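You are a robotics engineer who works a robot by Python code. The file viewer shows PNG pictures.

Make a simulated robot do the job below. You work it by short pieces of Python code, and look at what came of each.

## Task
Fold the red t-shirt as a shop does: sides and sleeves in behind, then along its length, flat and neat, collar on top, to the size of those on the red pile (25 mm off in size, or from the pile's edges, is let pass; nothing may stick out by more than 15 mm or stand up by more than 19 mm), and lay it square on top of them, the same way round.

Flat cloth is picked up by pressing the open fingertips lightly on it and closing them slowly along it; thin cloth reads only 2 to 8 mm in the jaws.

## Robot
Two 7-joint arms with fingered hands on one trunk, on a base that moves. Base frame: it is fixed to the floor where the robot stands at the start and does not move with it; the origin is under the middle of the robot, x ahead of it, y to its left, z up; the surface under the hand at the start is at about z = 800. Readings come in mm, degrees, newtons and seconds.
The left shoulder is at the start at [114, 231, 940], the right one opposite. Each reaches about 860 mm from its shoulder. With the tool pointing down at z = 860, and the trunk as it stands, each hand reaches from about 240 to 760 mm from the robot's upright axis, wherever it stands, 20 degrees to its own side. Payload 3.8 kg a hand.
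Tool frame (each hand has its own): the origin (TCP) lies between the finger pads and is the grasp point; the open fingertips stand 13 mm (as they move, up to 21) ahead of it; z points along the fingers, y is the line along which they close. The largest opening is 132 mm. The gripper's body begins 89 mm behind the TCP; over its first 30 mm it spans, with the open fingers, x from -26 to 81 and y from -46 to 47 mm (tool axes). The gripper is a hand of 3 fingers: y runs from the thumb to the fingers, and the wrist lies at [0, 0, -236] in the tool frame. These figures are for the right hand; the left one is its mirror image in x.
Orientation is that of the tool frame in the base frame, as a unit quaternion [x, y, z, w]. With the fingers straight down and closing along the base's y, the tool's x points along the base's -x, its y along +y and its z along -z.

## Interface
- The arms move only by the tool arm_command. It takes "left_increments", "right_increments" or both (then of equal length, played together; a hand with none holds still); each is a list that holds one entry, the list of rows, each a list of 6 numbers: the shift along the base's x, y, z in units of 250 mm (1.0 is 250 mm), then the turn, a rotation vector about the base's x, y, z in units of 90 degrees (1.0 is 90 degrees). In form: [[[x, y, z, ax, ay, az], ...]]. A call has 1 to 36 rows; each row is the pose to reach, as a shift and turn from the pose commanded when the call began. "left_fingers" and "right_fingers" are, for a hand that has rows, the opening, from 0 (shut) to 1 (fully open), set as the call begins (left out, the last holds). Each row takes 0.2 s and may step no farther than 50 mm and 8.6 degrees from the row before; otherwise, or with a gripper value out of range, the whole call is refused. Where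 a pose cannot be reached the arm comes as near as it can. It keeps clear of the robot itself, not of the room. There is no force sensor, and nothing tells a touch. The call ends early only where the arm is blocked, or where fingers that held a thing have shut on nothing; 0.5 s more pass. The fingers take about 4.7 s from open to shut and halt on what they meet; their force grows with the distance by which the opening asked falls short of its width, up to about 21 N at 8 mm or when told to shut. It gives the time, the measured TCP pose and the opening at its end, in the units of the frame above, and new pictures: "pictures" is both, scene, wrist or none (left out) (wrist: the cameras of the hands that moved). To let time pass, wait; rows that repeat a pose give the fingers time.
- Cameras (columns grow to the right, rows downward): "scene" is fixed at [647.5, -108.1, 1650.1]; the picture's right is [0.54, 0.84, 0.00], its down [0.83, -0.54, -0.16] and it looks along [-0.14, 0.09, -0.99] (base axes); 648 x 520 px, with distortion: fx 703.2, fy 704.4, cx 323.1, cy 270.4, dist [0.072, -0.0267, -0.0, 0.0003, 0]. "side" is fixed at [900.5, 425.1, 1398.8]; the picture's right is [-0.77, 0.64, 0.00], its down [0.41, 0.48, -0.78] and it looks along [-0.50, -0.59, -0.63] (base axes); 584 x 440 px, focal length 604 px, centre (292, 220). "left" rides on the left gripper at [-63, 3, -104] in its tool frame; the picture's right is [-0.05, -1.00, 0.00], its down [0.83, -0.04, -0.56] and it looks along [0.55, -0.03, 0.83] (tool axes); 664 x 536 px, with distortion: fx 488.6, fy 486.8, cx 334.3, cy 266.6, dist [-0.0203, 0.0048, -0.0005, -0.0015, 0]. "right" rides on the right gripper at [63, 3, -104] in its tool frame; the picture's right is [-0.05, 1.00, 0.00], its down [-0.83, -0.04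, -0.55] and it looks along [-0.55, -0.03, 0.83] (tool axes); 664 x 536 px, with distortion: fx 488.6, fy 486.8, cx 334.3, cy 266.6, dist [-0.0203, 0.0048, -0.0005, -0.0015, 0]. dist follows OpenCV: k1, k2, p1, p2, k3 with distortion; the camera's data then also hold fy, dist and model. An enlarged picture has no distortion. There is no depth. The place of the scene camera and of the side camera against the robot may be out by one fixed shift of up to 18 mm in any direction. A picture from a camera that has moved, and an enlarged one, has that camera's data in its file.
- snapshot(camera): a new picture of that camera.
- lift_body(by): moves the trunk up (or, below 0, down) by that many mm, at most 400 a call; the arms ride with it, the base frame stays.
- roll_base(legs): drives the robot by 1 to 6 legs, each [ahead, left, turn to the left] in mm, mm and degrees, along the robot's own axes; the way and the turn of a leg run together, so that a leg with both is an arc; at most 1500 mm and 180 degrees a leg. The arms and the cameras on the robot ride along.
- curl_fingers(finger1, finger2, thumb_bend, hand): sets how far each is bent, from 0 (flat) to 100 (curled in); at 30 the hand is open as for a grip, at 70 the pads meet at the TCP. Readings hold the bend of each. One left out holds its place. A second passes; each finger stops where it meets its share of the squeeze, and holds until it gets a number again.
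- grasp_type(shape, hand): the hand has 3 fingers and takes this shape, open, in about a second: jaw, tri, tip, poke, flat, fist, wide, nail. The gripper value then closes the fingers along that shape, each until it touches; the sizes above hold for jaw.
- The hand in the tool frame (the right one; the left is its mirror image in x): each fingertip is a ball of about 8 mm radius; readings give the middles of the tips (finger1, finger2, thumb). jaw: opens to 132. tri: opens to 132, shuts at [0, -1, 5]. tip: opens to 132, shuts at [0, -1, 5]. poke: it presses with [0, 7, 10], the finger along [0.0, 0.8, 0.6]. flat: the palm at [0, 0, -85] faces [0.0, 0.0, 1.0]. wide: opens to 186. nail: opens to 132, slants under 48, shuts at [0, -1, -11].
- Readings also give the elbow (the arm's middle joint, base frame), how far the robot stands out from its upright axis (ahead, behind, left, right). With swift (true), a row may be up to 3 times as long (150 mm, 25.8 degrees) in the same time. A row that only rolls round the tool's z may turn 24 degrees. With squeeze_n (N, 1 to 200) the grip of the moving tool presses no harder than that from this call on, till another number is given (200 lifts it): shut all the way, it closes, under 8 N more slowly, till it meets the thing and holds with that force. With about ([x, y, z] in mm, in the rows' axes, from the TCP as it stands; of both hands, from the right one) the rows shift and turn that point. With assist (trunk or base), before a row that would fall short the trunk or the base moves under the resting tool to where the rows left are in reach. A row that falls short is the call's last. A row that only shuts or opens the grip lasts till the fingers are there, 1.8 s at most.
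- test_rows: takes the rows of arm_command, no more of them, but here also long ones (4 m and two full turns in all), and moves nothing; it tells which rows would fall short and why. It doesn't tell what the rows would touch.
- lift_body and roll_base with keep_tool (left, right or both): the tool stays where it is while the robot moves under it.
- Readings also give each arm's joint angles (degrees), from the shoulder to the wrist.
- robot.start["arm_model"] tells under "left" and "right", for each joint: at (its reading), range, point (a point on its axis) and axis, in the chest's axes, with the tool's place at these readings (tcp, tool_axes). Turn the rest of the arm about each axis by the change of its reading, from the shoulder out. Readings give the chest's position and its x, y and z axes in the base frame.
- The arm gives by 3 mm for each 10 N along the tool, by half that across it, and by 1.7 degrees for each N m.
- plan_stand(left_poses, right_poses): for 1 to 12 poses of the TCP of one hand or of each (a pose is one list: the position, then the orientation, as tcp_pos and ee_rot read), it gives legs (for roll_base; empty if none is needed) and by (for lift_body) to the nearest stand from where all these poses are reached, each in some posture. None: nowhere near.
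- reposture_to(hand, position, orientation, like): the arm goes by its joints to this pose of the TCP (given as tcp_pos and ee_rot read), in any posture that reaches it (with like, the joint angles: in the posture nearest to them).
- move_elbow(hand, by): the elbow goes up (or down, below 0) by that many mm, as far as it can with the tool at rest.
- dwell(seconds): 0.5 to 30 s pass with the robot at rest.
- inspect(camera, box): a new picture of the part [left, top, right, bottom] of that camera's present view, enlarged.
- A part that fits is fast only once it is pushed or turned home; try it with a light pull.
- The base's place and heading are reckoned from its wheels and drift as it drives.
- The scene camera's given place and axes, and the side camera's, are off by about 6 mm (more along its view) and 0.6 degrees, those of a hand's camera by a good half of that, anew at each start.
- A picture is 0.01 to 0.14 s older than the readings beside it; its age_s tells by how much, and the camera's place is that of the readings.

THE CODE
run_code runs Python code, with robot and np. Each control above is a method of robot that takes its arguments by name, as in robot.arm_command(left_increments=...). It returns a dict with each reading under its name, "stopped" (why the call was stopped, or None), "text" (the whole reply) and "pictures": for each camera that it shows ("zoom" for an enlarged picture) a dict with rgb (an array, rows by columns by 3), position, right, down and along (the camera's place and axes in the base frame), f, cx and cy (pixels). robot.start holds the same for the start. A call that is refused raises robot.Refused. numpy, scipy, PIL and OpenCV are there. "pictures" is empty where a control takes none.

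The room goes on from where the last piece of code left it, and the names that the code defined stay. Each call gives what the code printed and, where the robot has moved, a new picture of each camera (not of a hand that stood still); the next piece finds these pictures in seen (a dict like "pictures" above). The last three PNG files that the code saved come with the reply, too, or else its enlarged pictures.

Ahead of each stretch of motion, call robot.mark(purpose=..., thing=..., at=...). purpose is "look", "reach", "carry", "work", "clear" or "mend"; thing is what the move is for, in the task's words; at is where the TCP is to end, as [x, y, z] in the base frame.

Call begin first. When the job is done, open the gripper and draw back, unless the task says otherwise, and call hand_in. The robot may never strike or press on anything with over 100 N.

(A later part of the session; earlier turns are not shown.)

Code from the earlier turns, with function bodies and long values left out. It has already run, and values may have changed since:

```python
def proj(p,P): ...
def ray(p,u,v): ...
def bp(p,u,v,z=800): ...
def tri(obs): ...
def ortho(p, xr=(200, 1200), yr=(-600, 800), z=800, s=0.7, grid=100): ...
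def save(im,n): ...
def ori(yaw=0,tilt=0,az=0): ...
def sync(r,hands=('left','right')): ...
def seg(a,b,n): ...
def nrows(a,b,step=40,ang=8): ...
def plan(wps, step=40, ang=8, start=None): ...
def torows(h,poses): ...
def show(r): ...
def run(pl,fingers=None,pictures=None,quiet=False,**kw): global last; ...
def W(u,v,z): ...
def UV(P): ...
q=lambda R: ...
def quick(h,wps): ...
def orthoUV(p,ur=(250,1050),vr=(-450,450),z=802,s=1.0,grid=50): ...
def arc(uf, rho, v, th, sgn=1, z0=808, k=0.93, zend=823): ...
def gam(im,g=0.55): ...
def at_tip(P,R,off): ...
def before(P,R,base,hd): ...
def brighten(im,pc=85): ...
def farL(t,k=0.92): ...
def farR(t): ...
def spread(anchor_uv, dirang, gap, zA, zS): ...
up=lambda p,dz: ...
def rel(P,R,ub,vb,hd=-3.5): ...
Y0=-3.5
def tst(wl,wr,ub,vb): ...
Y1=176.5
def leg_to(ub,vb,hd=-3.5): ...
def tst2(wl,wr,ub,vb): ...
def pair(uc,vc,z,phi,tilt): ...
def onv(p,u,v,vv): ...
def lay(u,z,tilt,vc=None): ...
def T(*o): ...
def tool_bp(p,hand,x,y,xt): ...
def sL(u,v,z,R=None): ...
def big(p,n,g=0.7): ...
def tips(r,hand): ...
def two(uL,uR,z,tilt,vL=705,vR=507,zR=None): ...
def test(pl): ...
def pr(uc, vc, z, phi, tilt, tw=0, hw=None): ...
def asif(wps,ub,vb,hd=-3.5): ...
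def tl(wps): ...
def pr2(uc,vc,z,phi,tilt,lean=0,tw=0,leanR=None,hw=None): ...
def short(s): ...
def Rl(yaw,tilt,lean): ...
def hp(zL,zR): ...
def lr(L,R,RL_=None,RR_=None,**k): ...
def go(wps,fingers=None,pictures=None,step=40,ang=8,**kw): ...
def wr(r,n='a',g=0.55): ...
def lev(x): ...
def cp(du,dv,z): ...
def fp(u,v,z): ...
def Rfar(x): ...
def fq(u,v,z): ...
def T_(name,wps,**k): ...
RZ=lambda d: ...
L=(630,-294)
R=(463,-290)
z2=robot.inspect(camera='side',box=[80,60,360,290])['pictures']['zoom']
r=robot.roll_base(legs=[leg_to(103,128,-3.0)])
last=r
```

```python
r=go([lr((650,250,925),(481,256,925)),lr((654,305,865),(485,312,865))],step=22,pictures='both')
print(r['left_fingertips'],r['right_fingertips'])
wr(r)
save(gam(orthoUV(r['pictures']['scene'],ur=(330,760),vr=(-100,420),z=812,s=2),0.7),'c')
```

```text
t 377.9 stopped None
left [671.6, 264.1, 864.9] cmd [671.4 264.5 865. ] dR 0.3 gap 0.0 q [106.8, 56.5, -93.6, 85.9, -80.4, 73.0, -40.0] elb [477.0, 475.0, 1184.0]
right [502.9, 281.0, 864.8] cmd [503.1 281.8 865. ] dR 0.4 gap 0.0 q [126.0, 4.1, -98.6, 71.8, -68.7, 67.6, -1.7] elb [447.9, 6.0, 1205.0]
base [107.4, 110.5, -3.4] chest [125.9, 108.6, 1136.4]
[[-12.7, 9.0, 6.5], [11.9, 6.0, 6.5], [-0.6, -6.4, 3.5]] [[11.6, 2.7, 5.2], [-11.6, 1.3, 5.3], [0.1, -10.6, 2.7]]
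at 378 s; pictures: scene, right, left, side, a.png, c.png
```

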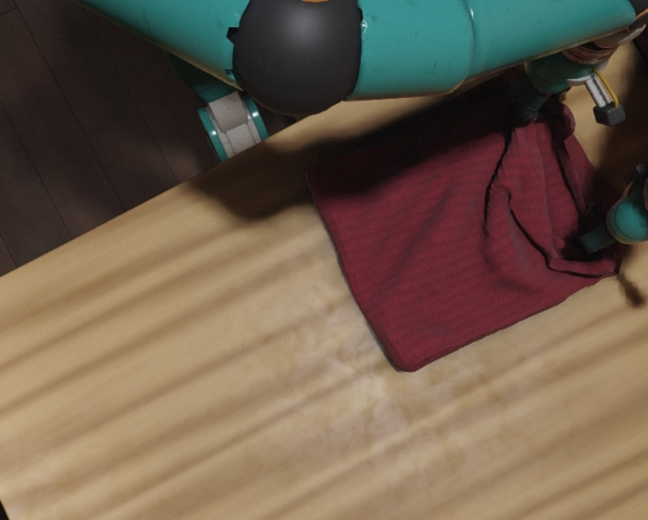

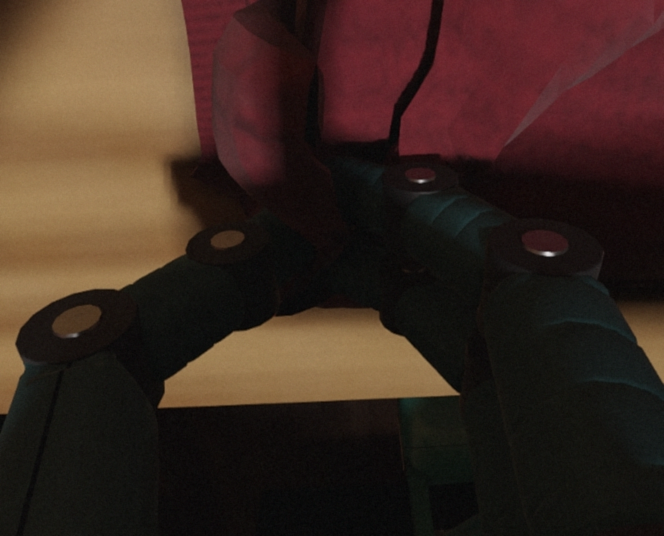

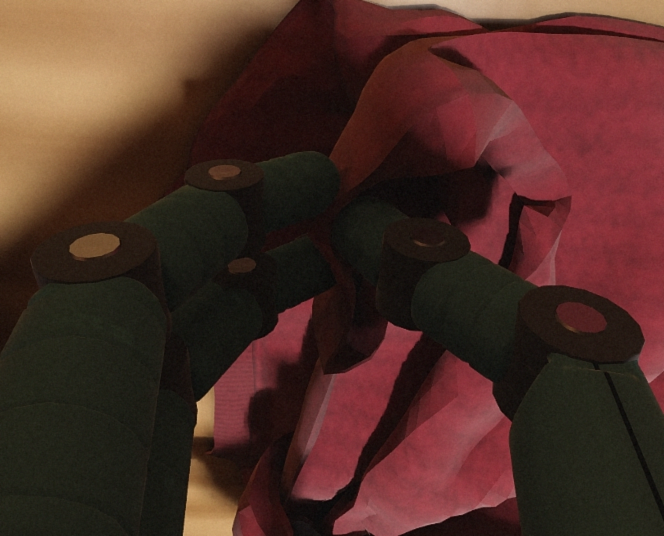

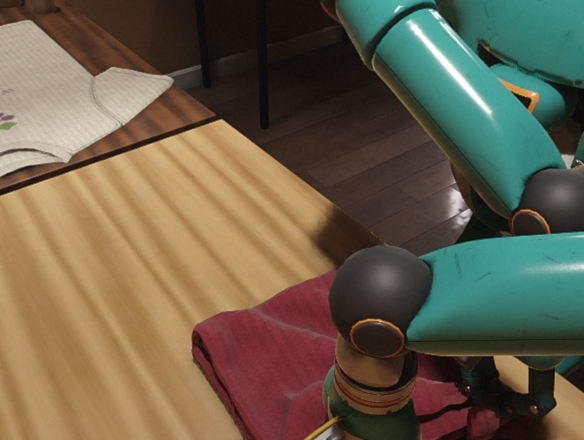

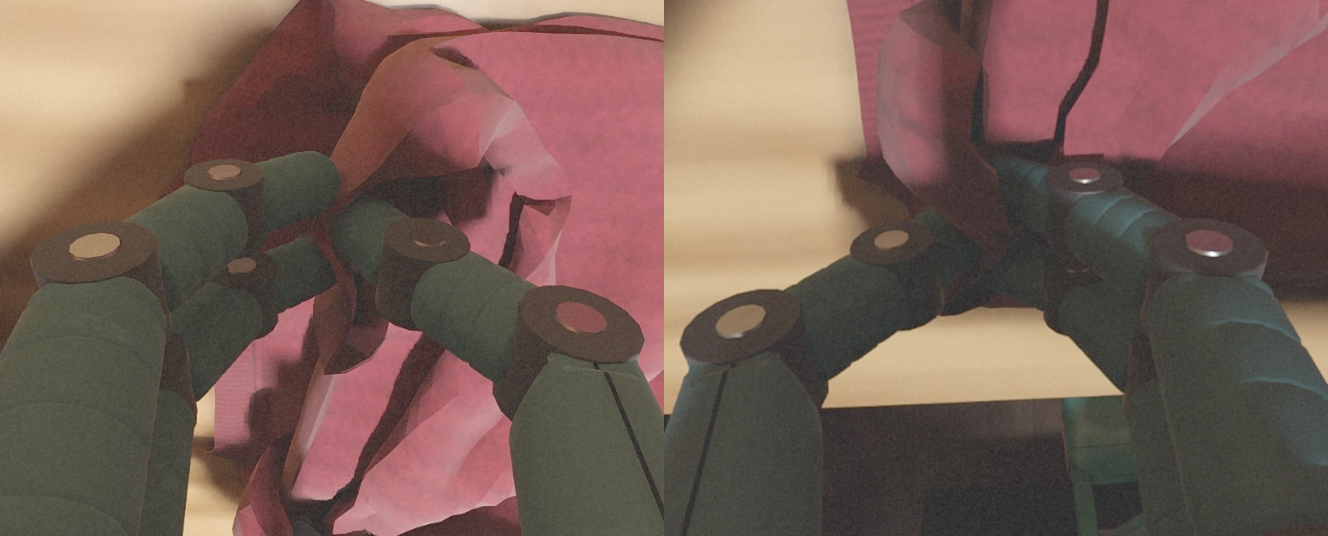

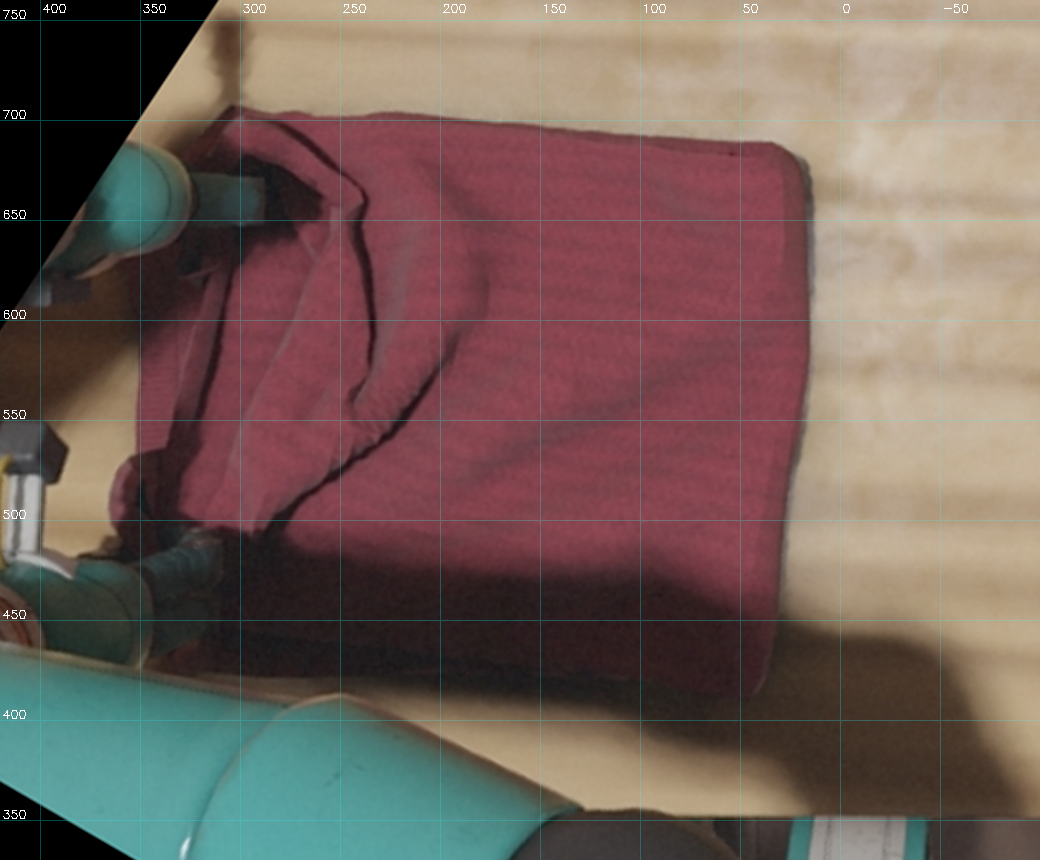

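```python
for lean in (0,10,18):
    RLl,RRl=Rl(Y0,0,lean),Rl(Y1,0,lean*0)
    T_('back lean %d'%lean,[lr((648,190,985),(480,195,980)),lr((644,80,1055),(476,85,1045),RLl,RRl),lr((640,-40,1050),(472,-40,1040),RLl,RRl),lr((644,150,1000),(476,150,990))])
print(UV(np.array(last['chest position'])))
```

```text
back lean 0: 18 left hand would fall short: row 13 (row 13: the arm is stretched; short by 11.0 mm and 0.0 degrees; another posture of the arm reaches the last pose; with assist the robot looks for a place from which the rows are in reach)
left fingertips at the last pose, as now bent (base frame): [[665.0, 118.0, 994.0], [641.0, 118.0, 994.0], [652.0, 104.0, 996.0]]
right fingertips at the last pose, as now bent (base frame): [[496.0, 117.0, 985.0], [472.0, 119.0, 985.0], [485.0, 131.0, 987.0]]
back lean 10: 18 every row is in reach
back lean 18: 18 every row is in reach
[ 119.   116.1 1136.4]
at 382 s; pictures: scene, side
```

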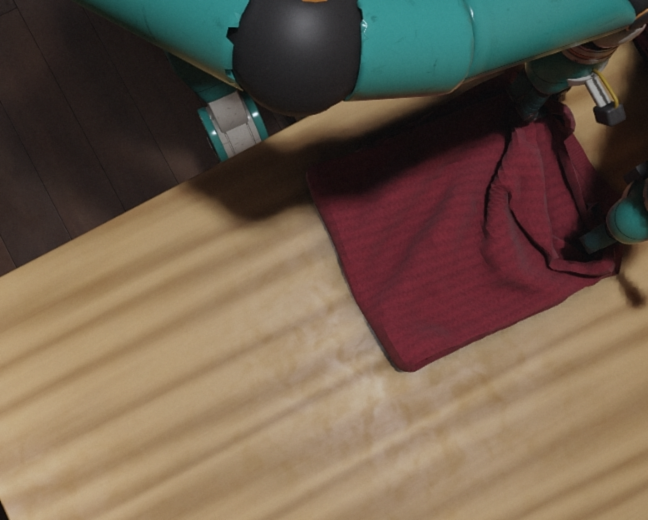

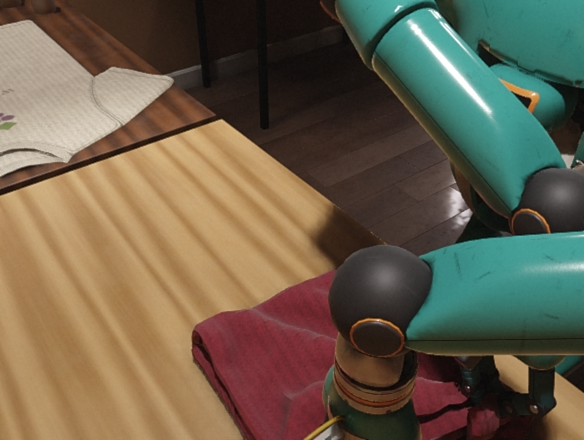

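```python
robot.mark(purpose='mend',thing='red t-shirt',at=[float(x) for x in W(640,-30,1058)])
RLl,RRl=Rl(Y0,0,10),Rl(Y1,0,6)
r=go([lr((648,195,990),(480,195,980)),lr((644,85,1062),(476,85,1048),RLl,RRl),lr((640,-30,1060),(472,-30,1046),RLl,RRl)],step=30,pictures='both')
print(r['left_fingertips'],r['right_fingertips'])
wr(r)
save(gam(orthoUV(r['pictures']['scene'],ur=(330,760),vr=(-200,420),z=806,s=1.8),0.7),'c')
```

```text
t 386.4 stopped None
left [636.4, -68.8, 1059.9] cmd [ 637.  -69. 1060.] dR 0.2 gap 0.0 q [133.4, 10.4, -86.3, 45.7, -72.8, 88.6, -27.1] elb [451.8, 193.8, 1262.9]
right [469.3, -58.9, 1046.3] cmd [ 469.3  -58.8 1046. ] dR 0.4 gap 0.0 q [139.4, 74.1, -96.3, 128.7, -66.1, 77.9, -11.1] elb [339.2, -334.8, 1322.9]
base [107.4, 110.6, -3.4] chest [125.9, 109.3, 1136.7]
[[-12.7, 9.0, 6.5], [11.9, 6.0, 6.5], [-0.6, -6.4, 3.5]] [[11.6, 2.7, 5.2], [-11.6, 1.3, 5.3], [0.1, -10.6, 2.7]]
at 387 s; pictures: scene, right, left, side, a.png, c.png
```

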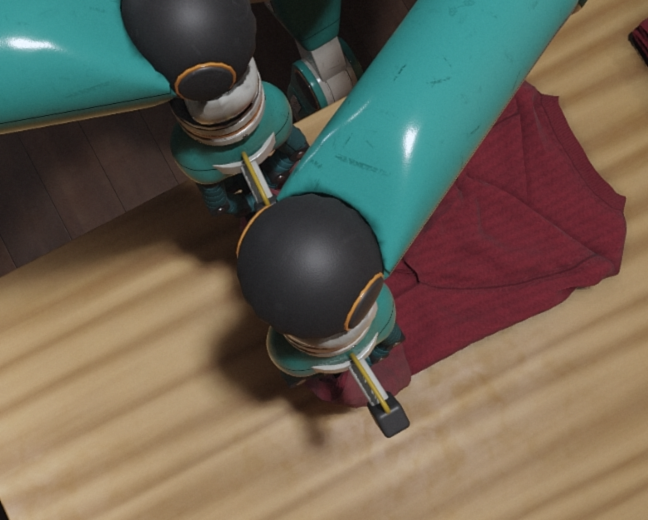

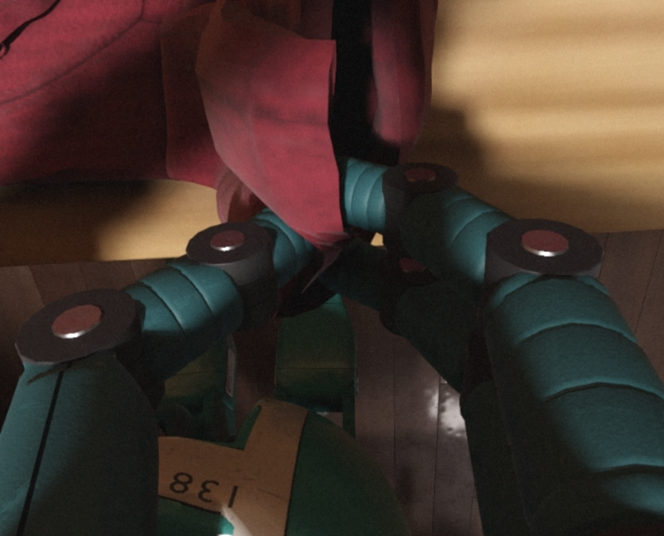

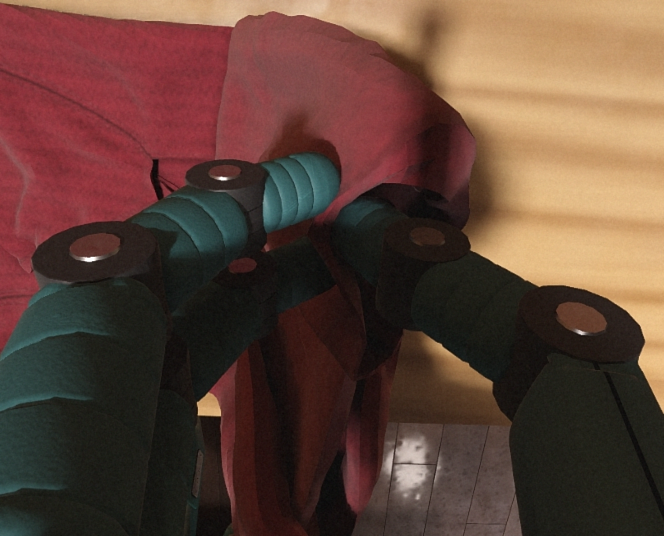

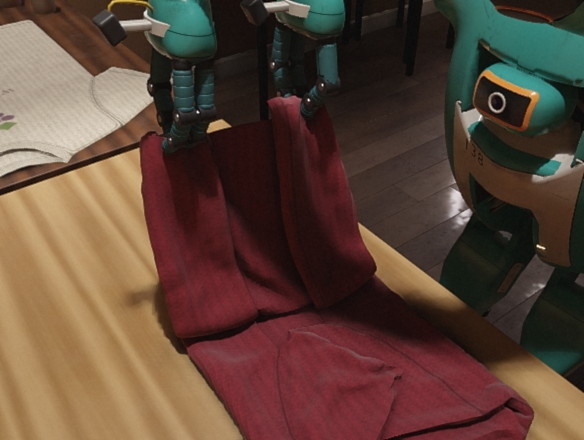

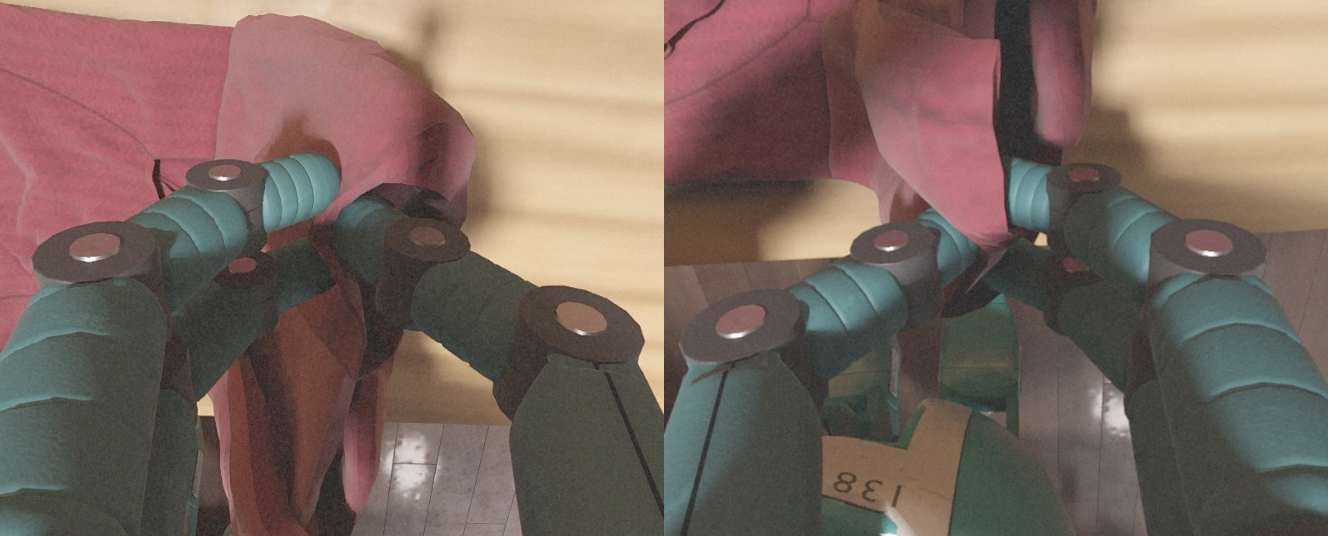

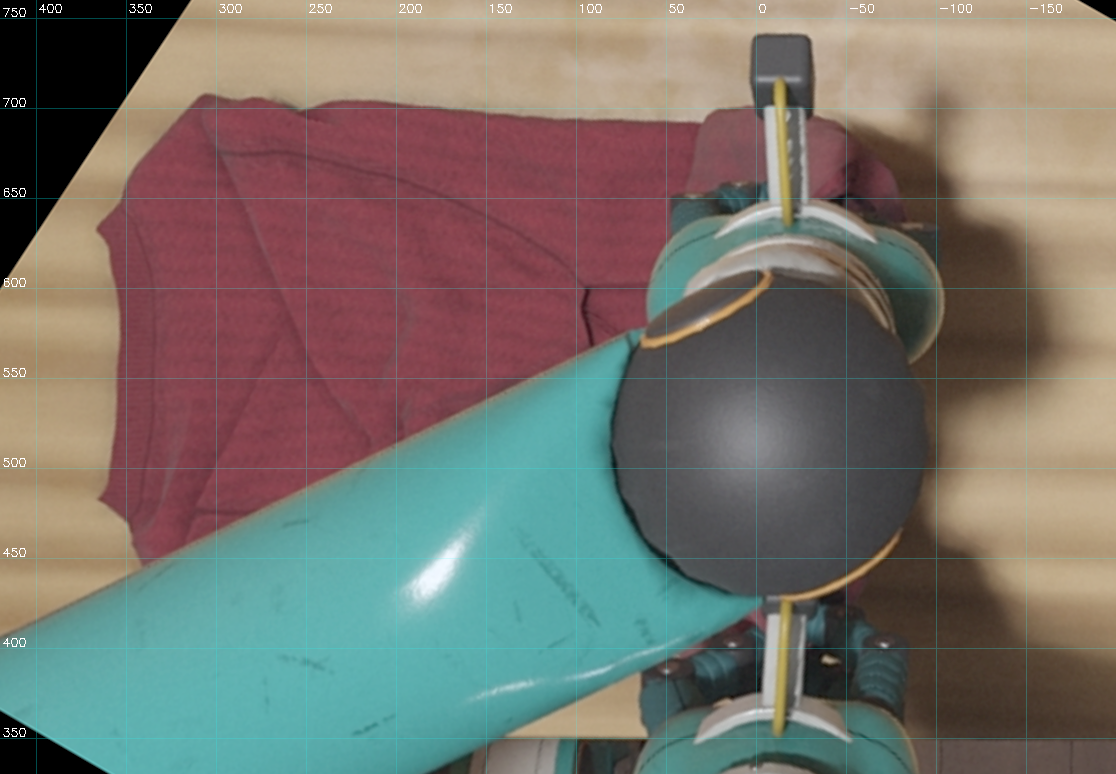

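```python
RLl,RRl=Rl(Y0,0,15),Rl(Y1,0,10)
r=go([lr((640,-32,1098),(472,-32,1088),RLl,RRl)],step=15,pictures='both')
z2=robot.inspect(camera='side',box=[110,230,400,440])['pictures']['zoom']
save(gam(z2['rgb'],0.6),'b')
wr(r)
```

```text
t 391.7 stopped None
left [636.4, -71.9, 1097.5] cmd [ 636.9  -71.  1098. ] dR 0.2 gap 0.0 q [137.3, 11.9, -86.1, 48.1, -74.3, 88.6, -25.2] elb [443.9, 197.0, 1286.1]
right [468.9, -61.6, 1088.8] cmd [ 469.2  -60.8 1088. ] dR 0.3 gap 0.0 q [143.6, 75.9, -92.8, 128.1, -64.3, 82.1, -11.0] elb [324.1, -337.9, 1335.0]
base [107.3, 110.5, -3.4] chest [125.7, 108.6, 1136.6]
at 392 s; pictures: scene, right, left, side, b.png, a.png
```

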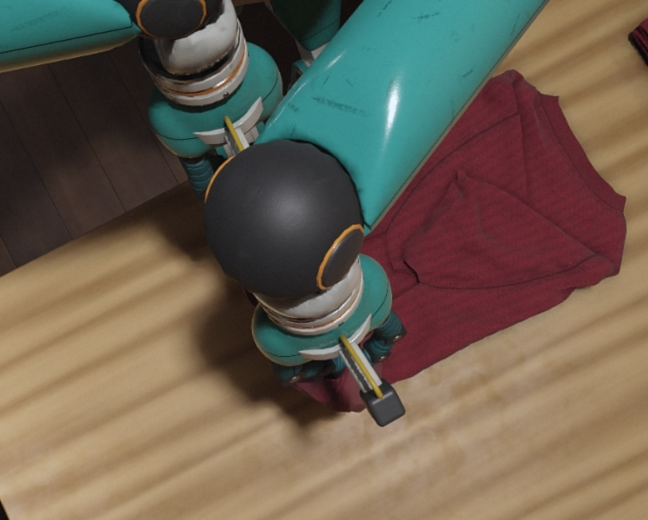

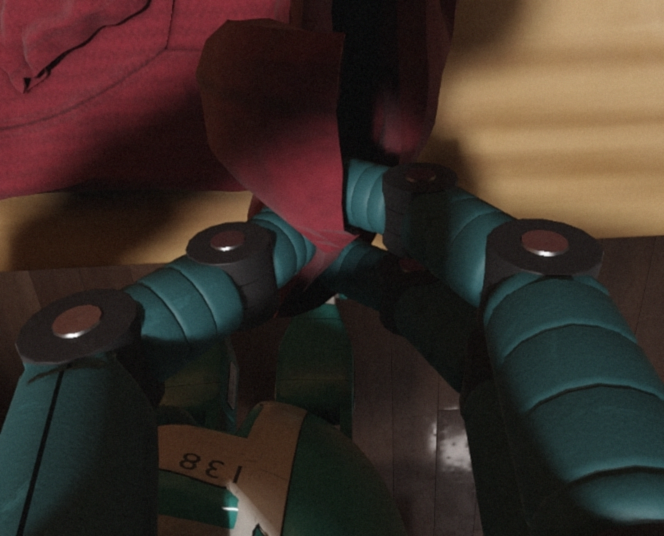

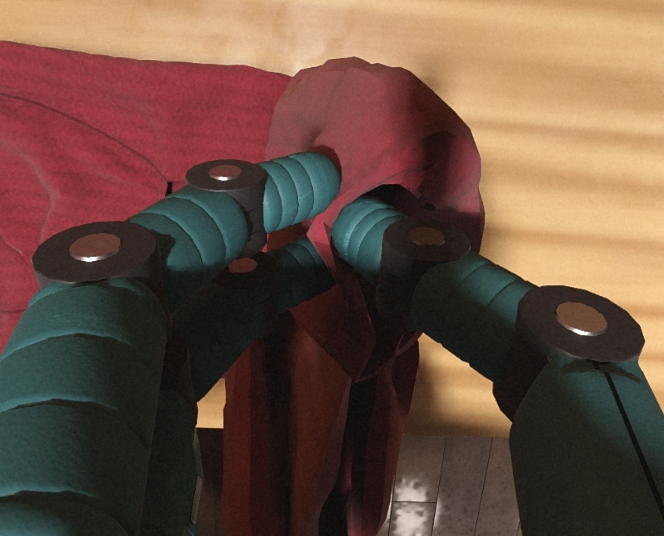

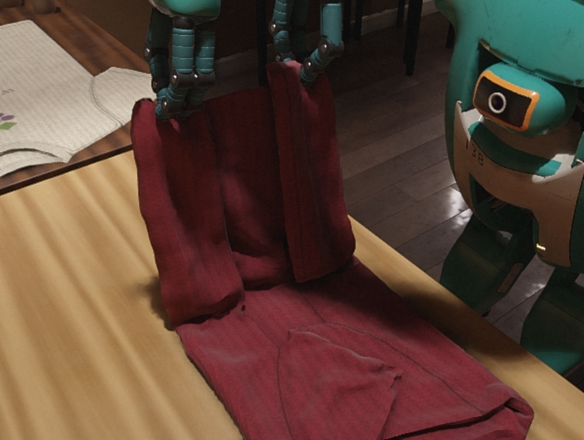

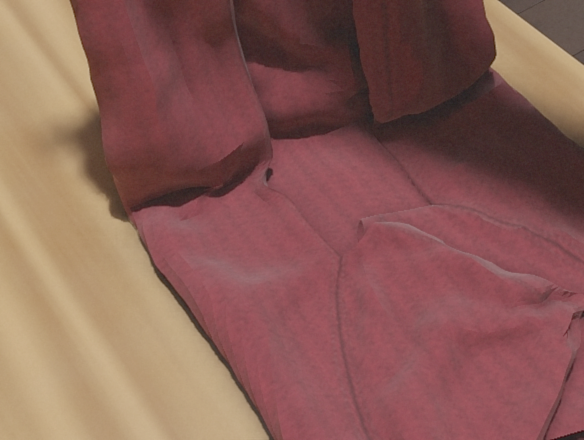

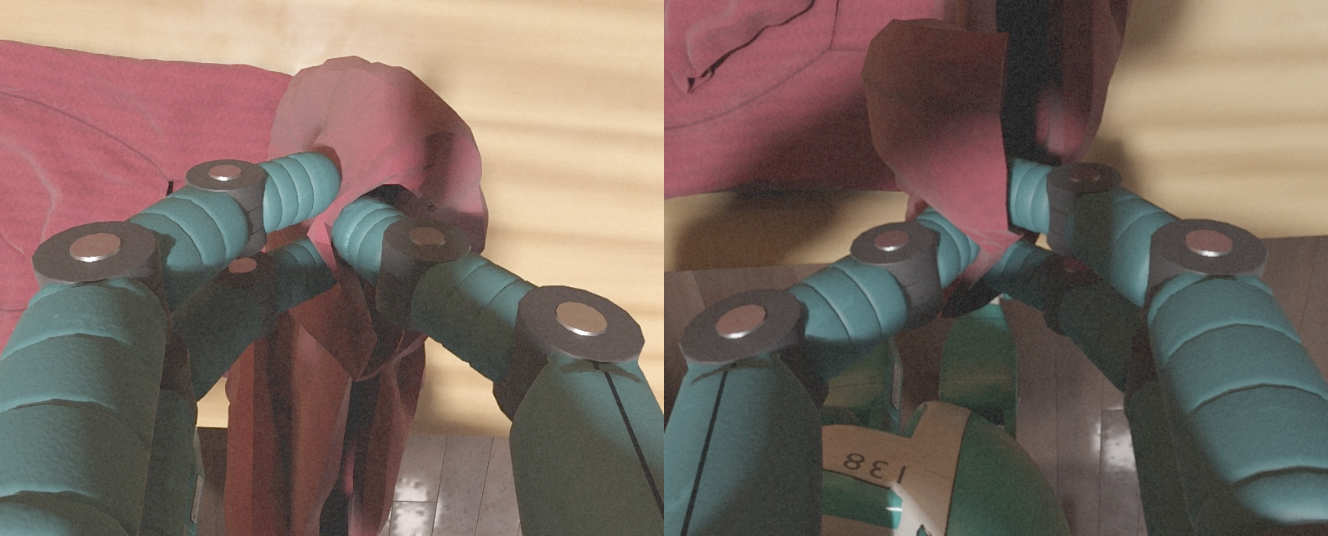

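```python
ps=r['pictures']['side']
print([UV(bp(ps,px,812)) for px in [(176,330),(245,292),(358,258)]]) if False else None
robot.mark(purpose='work',thing='red t-shirt',at=[float(x) for x in W(654,312,833)])
r=go([lr((643,60,1085),(475,60,1075),Rl(Y0,0,10),Rl(Y1,0,6)),lr((648,170,985),(480,170,972)),lr((652,255,890),(484,250,882))],step=25,pictures='both')
wr(r)
save(gam(orthoUV(r['pictures']['scene'],ur=(330,760),vr=(-100,420),z=812,s=2),0.7),'c')
```

```text
Traceback (most recent call last):
  File "code161", line 1, in <module>
    ps=r['pictures']['side']
       ~~~~~~~~~~~~~^^^^^^^^
KeyError: 'side'
at 392 s; pictures: none, as the robot has not moved
```

```python
robot.mark(purpose='work',thing='red t-shirt',at=[float(x) for x in W(654,312,833)])
r=go([lr((643,60,1085),(475,60,1075),Rl(Y0,0,10),Rl(Y1,0,6)),lr((648,170,985),(480,170,972)),lr((652,255,890),(484,250,882))],step=25,pictures='both')
wr(r)
save(gam(orthoUV(r['pictures']['scene'],ur=(330,760),vr=(-100,420),z=812,s=2),0.7),'c')
```

```text
t 396.3 stopped None
left [666.8, 214.9, 889.5] cmd [666.4 214.7 890. ] dR 0.3 gap 0.0 q [110.8, 51.4, -92.8, 84.8, -78.6, 75.8, -35.5] elb [489.0, 444.2, 1194.9]
right [498.7, 218.9, 882.0] cmd [498.4 220.  882. ] dR 0.3 gap 0.0 q [128.4, 16.2, -100.2, 88.3, -69.5, 64.4, 1.8] elb [461.0, -53.1, 1238.0]
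base [107.4, 110.5, -3.4] chest [126.7, 108.6, 1135.0]
at 397 s; pictures: scene, right, left, side, a.png, c.png
```

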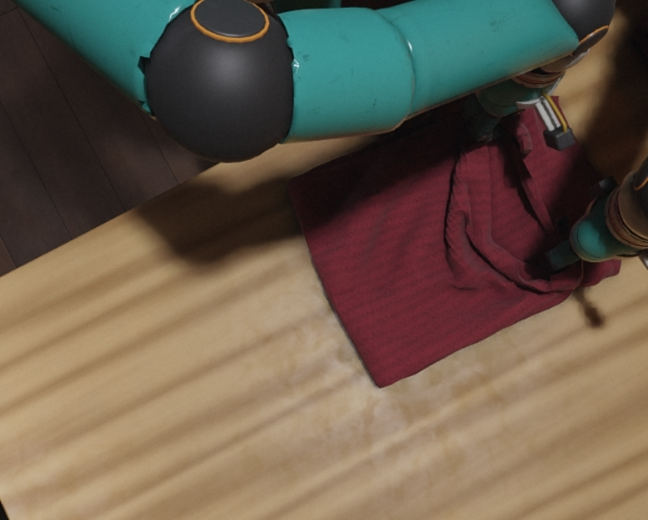

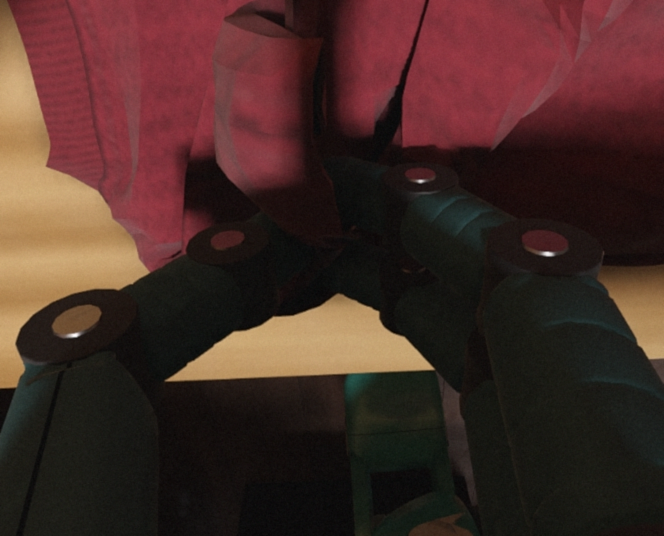

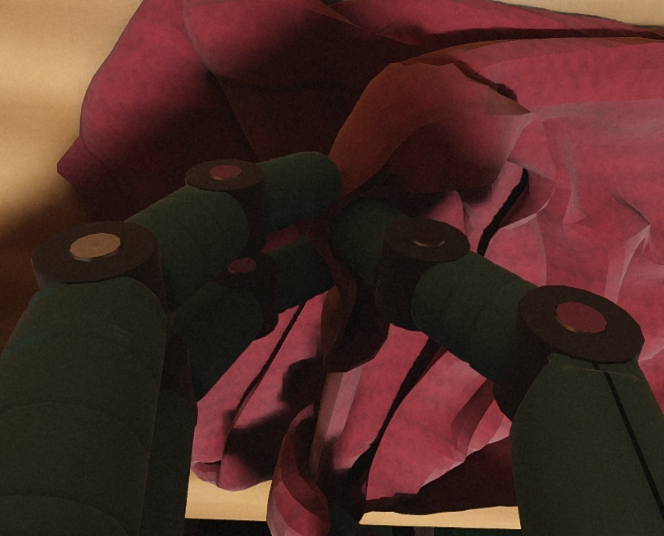

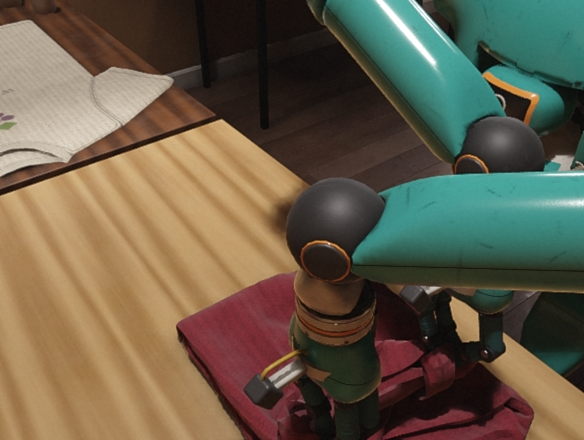

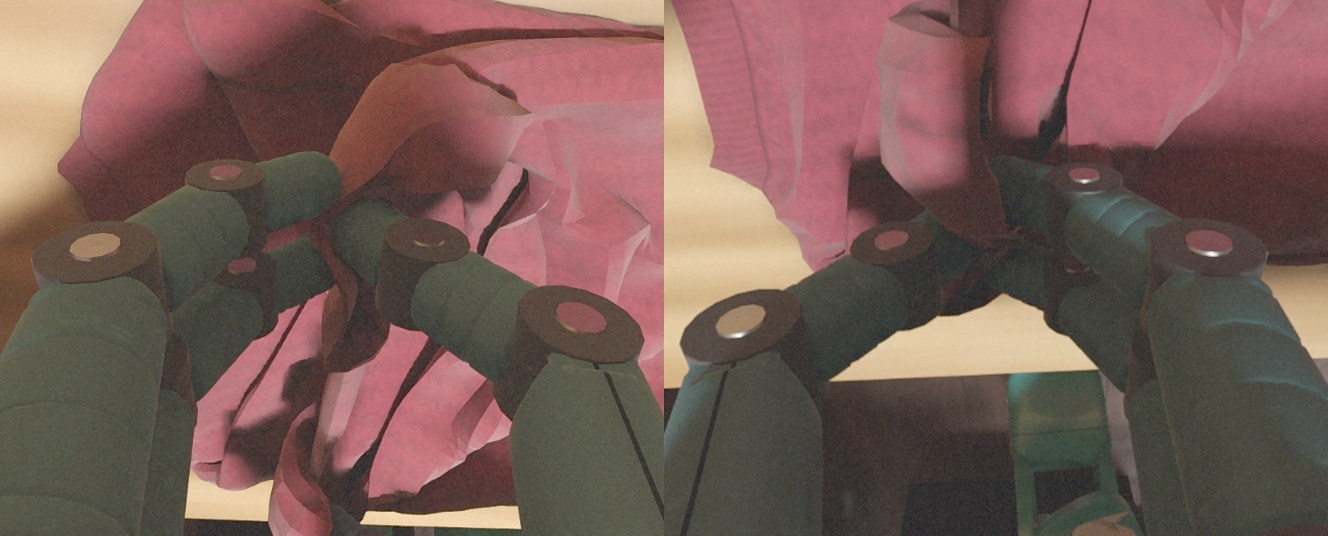

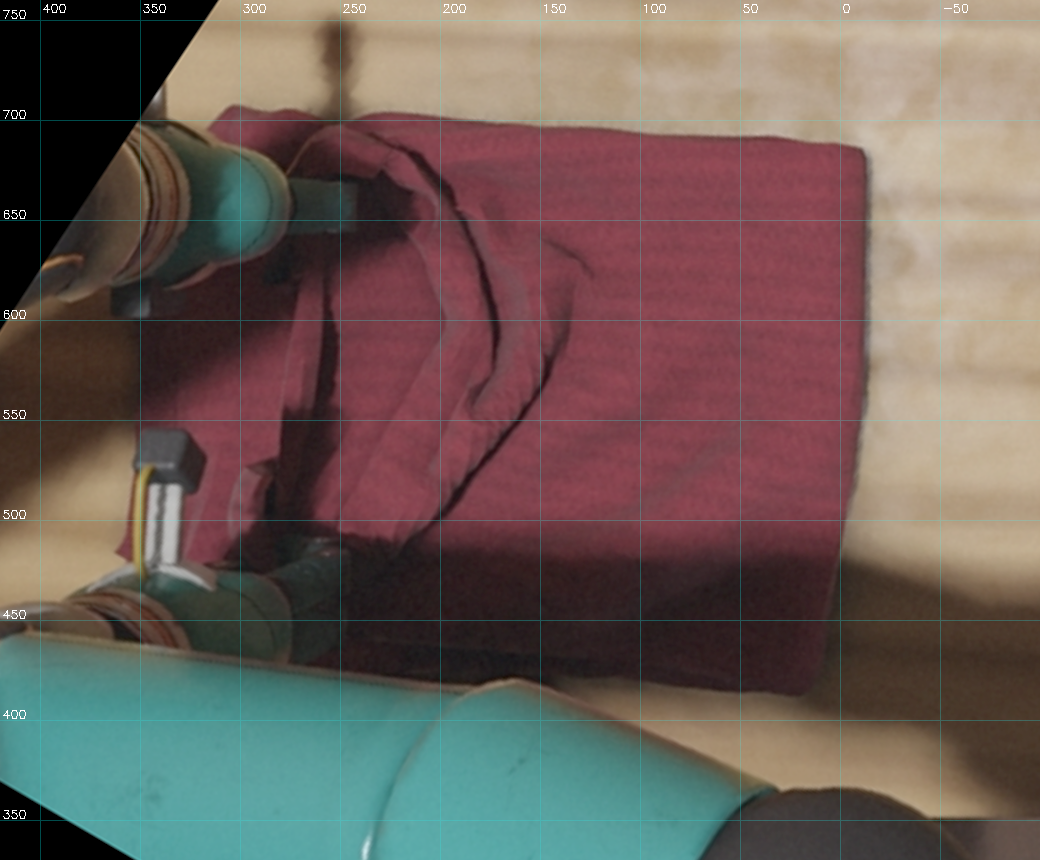

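```python
r=go([lr((655,305,860),(486,285,853)),lr((656,335,835),(486,305,835))],step=18,pictures='both')
Sx=r['pictures']['scene']
save(gam(orthoUV(r['pictures']['scene'],ur=(330,760),vr=(-100,420),z=812,s=2),0.7),'c'); wr(r)
```

```text
t 399.7 stopped None
left [675.0, 293.7, 834.5] cmd [675.2 294.3 835. ] dR 0.3 gap 0.0 q [103.9, 58.3, -95.5, 84.6, -80.9, 69.6, -43.9] elb [472.1, 487.9, 1171.0]
right [503.8, 273.8, 835.7] cmd [503.7 274.8 835. ] dR 0.3 gap 0.0 q [123.6, 3.7, -101.0, 72.2, -70.3, 64.8, -1.5] elb [450.9, 4.0, 1189.8]
base [107.4, 110.5, -3.4] chest [126.1, 108.4, 1135.9]
at 400 s; pictures: scene, right, left, side, c.png, a.png
```

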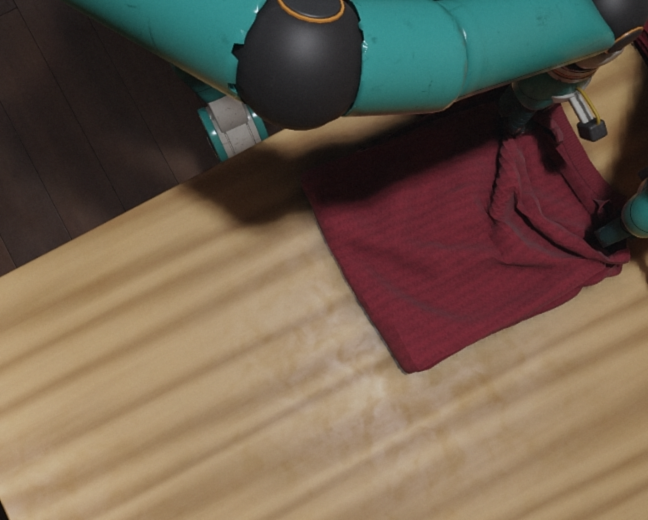

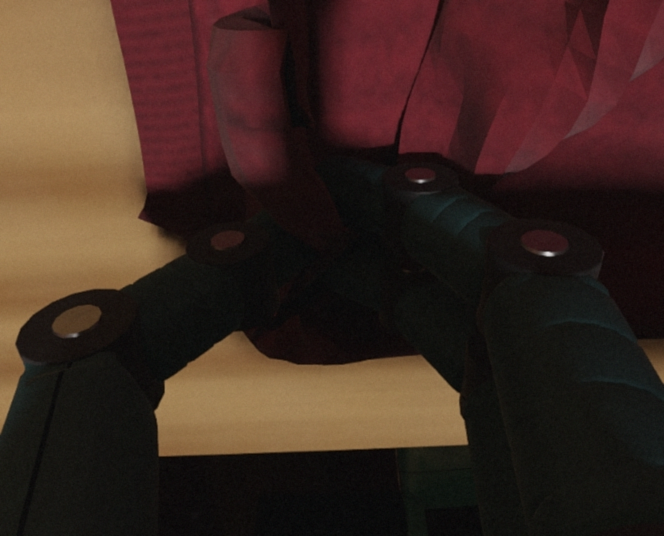

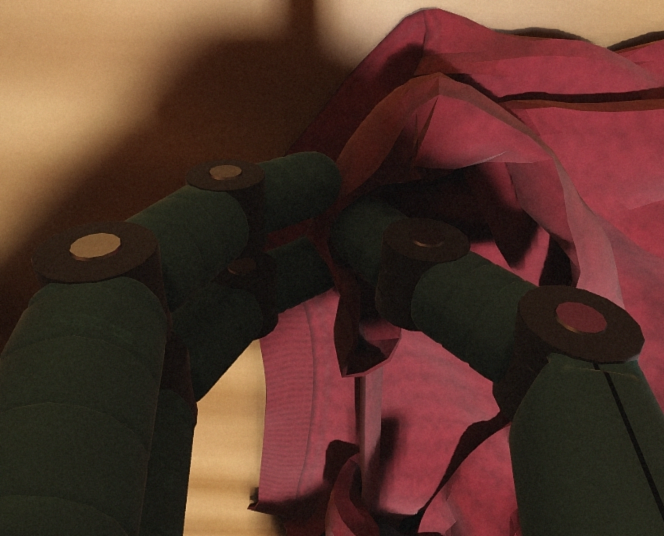

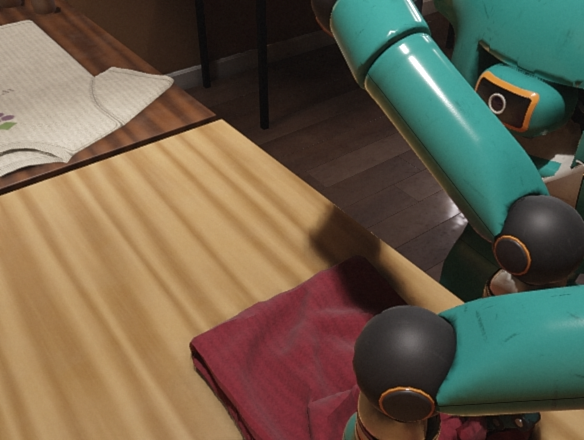

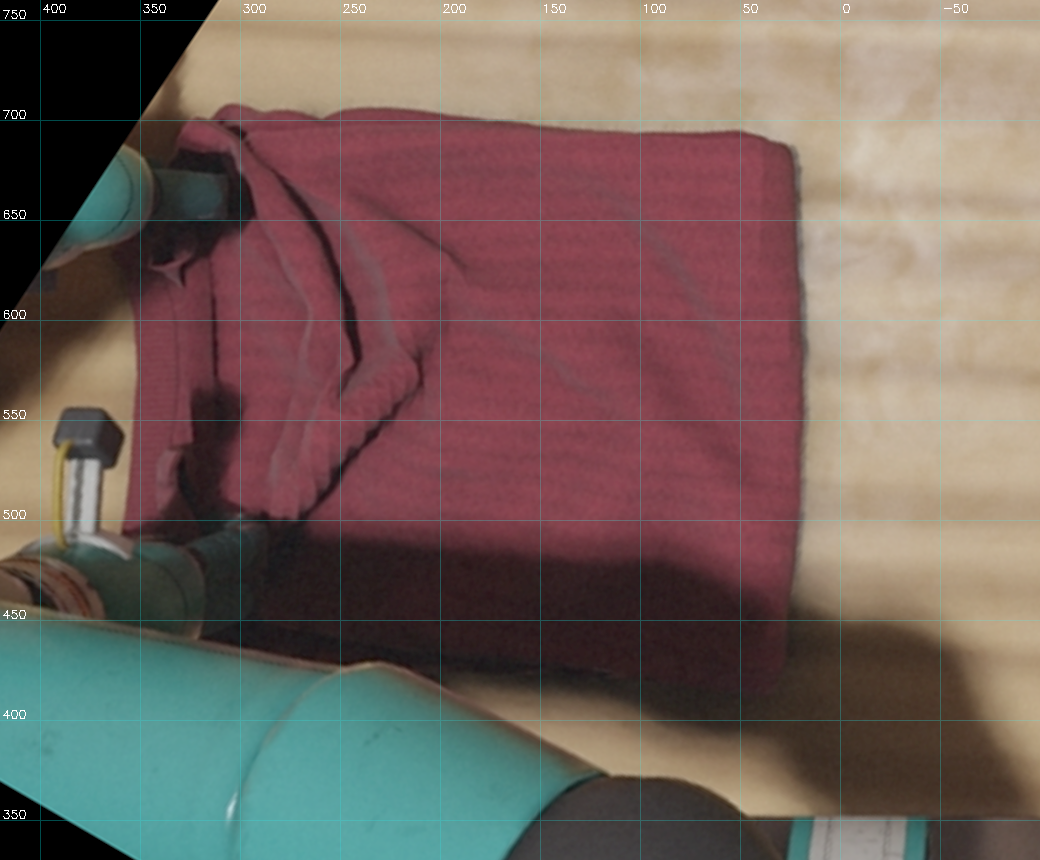

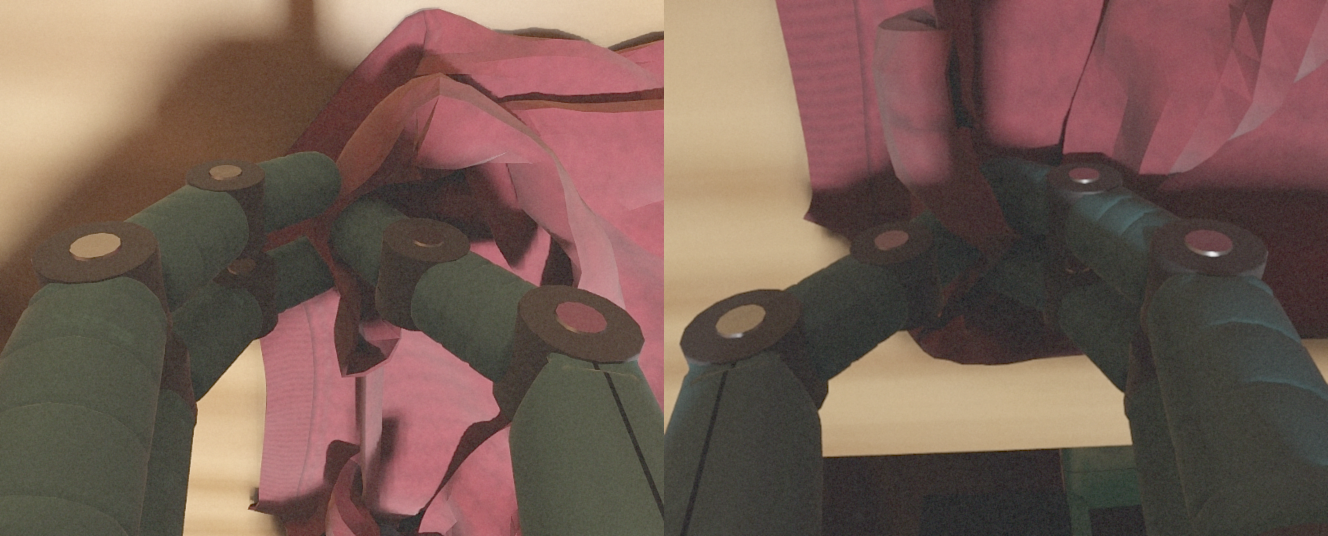

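```python
robot.mark(purpose='clear',thing='red t-shirt',at=[float(x) for x in W(640,330,930)])
r=go([lr((656,338,834),(486,308,835),n=3)],fingers={'left':0.17,'right':0.17})
r=go([lr((657,385,829),(488,358,830),n=4),lr((655,385,860),(488,352,862),n=2),lr((645,335,925),(480,300,925))],pictures='both')
save(gam(orthoUV(r['pictures']['scene'],ur=(330,760),vr=(-100,420),z=812,s=2),0.7),'c'); wr(r)
PLa,PRa,PSa=r['pictures']['left'],r['pictures']['right'],r['pictures']['scene']
```

```text
t 401.5 stopped None
left [675.8, 296.9, 833.7] cmd [675.4 297.3 834. ] dR 0.3 gap 24.1 q [103.7, 58.5, -95.5, 84.4, -81.0, 69.5, -44.3] elb [472.0, 490.1, 1171.1]
right [503.8, 276.5, 835.7] cmd [503.9 277.8 835. ] dR 0.2 gap 23.7 q [123.6, 3.3, -100.9, 71.6, -70.2, 64.9, -1.6] elb [450.9, 6.1, 1189.0]
base [107.4, 110.5, -3.4] chest [126.1, 108.5, 1135.9]
t 403.9 stopped None
left [663.9, 294.9, 924.4] cmd [664.2 295.  925. ] dR 0.3 gap 22.9 q [111.6, 63.4, -92.8, 89.4, -76.3, 78.0, -43.0] elb [457.0, 501.9, 1216.9]
right [497.3, 269.6, 925.1] cmd [497.4 270.1 925. ] dR 0.3 gap 23.7 q [131.1, 9.7, -95.2, 77.2, -65.1, 70.9, -1.2] elb [446.0, -14.1, 1246.0]
base [107.4, 110.6, -3.4] chest [125.9, 108.9, 1136.9]
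at 404 s; pictures: scene, right, left, side, c.png, a.png
```

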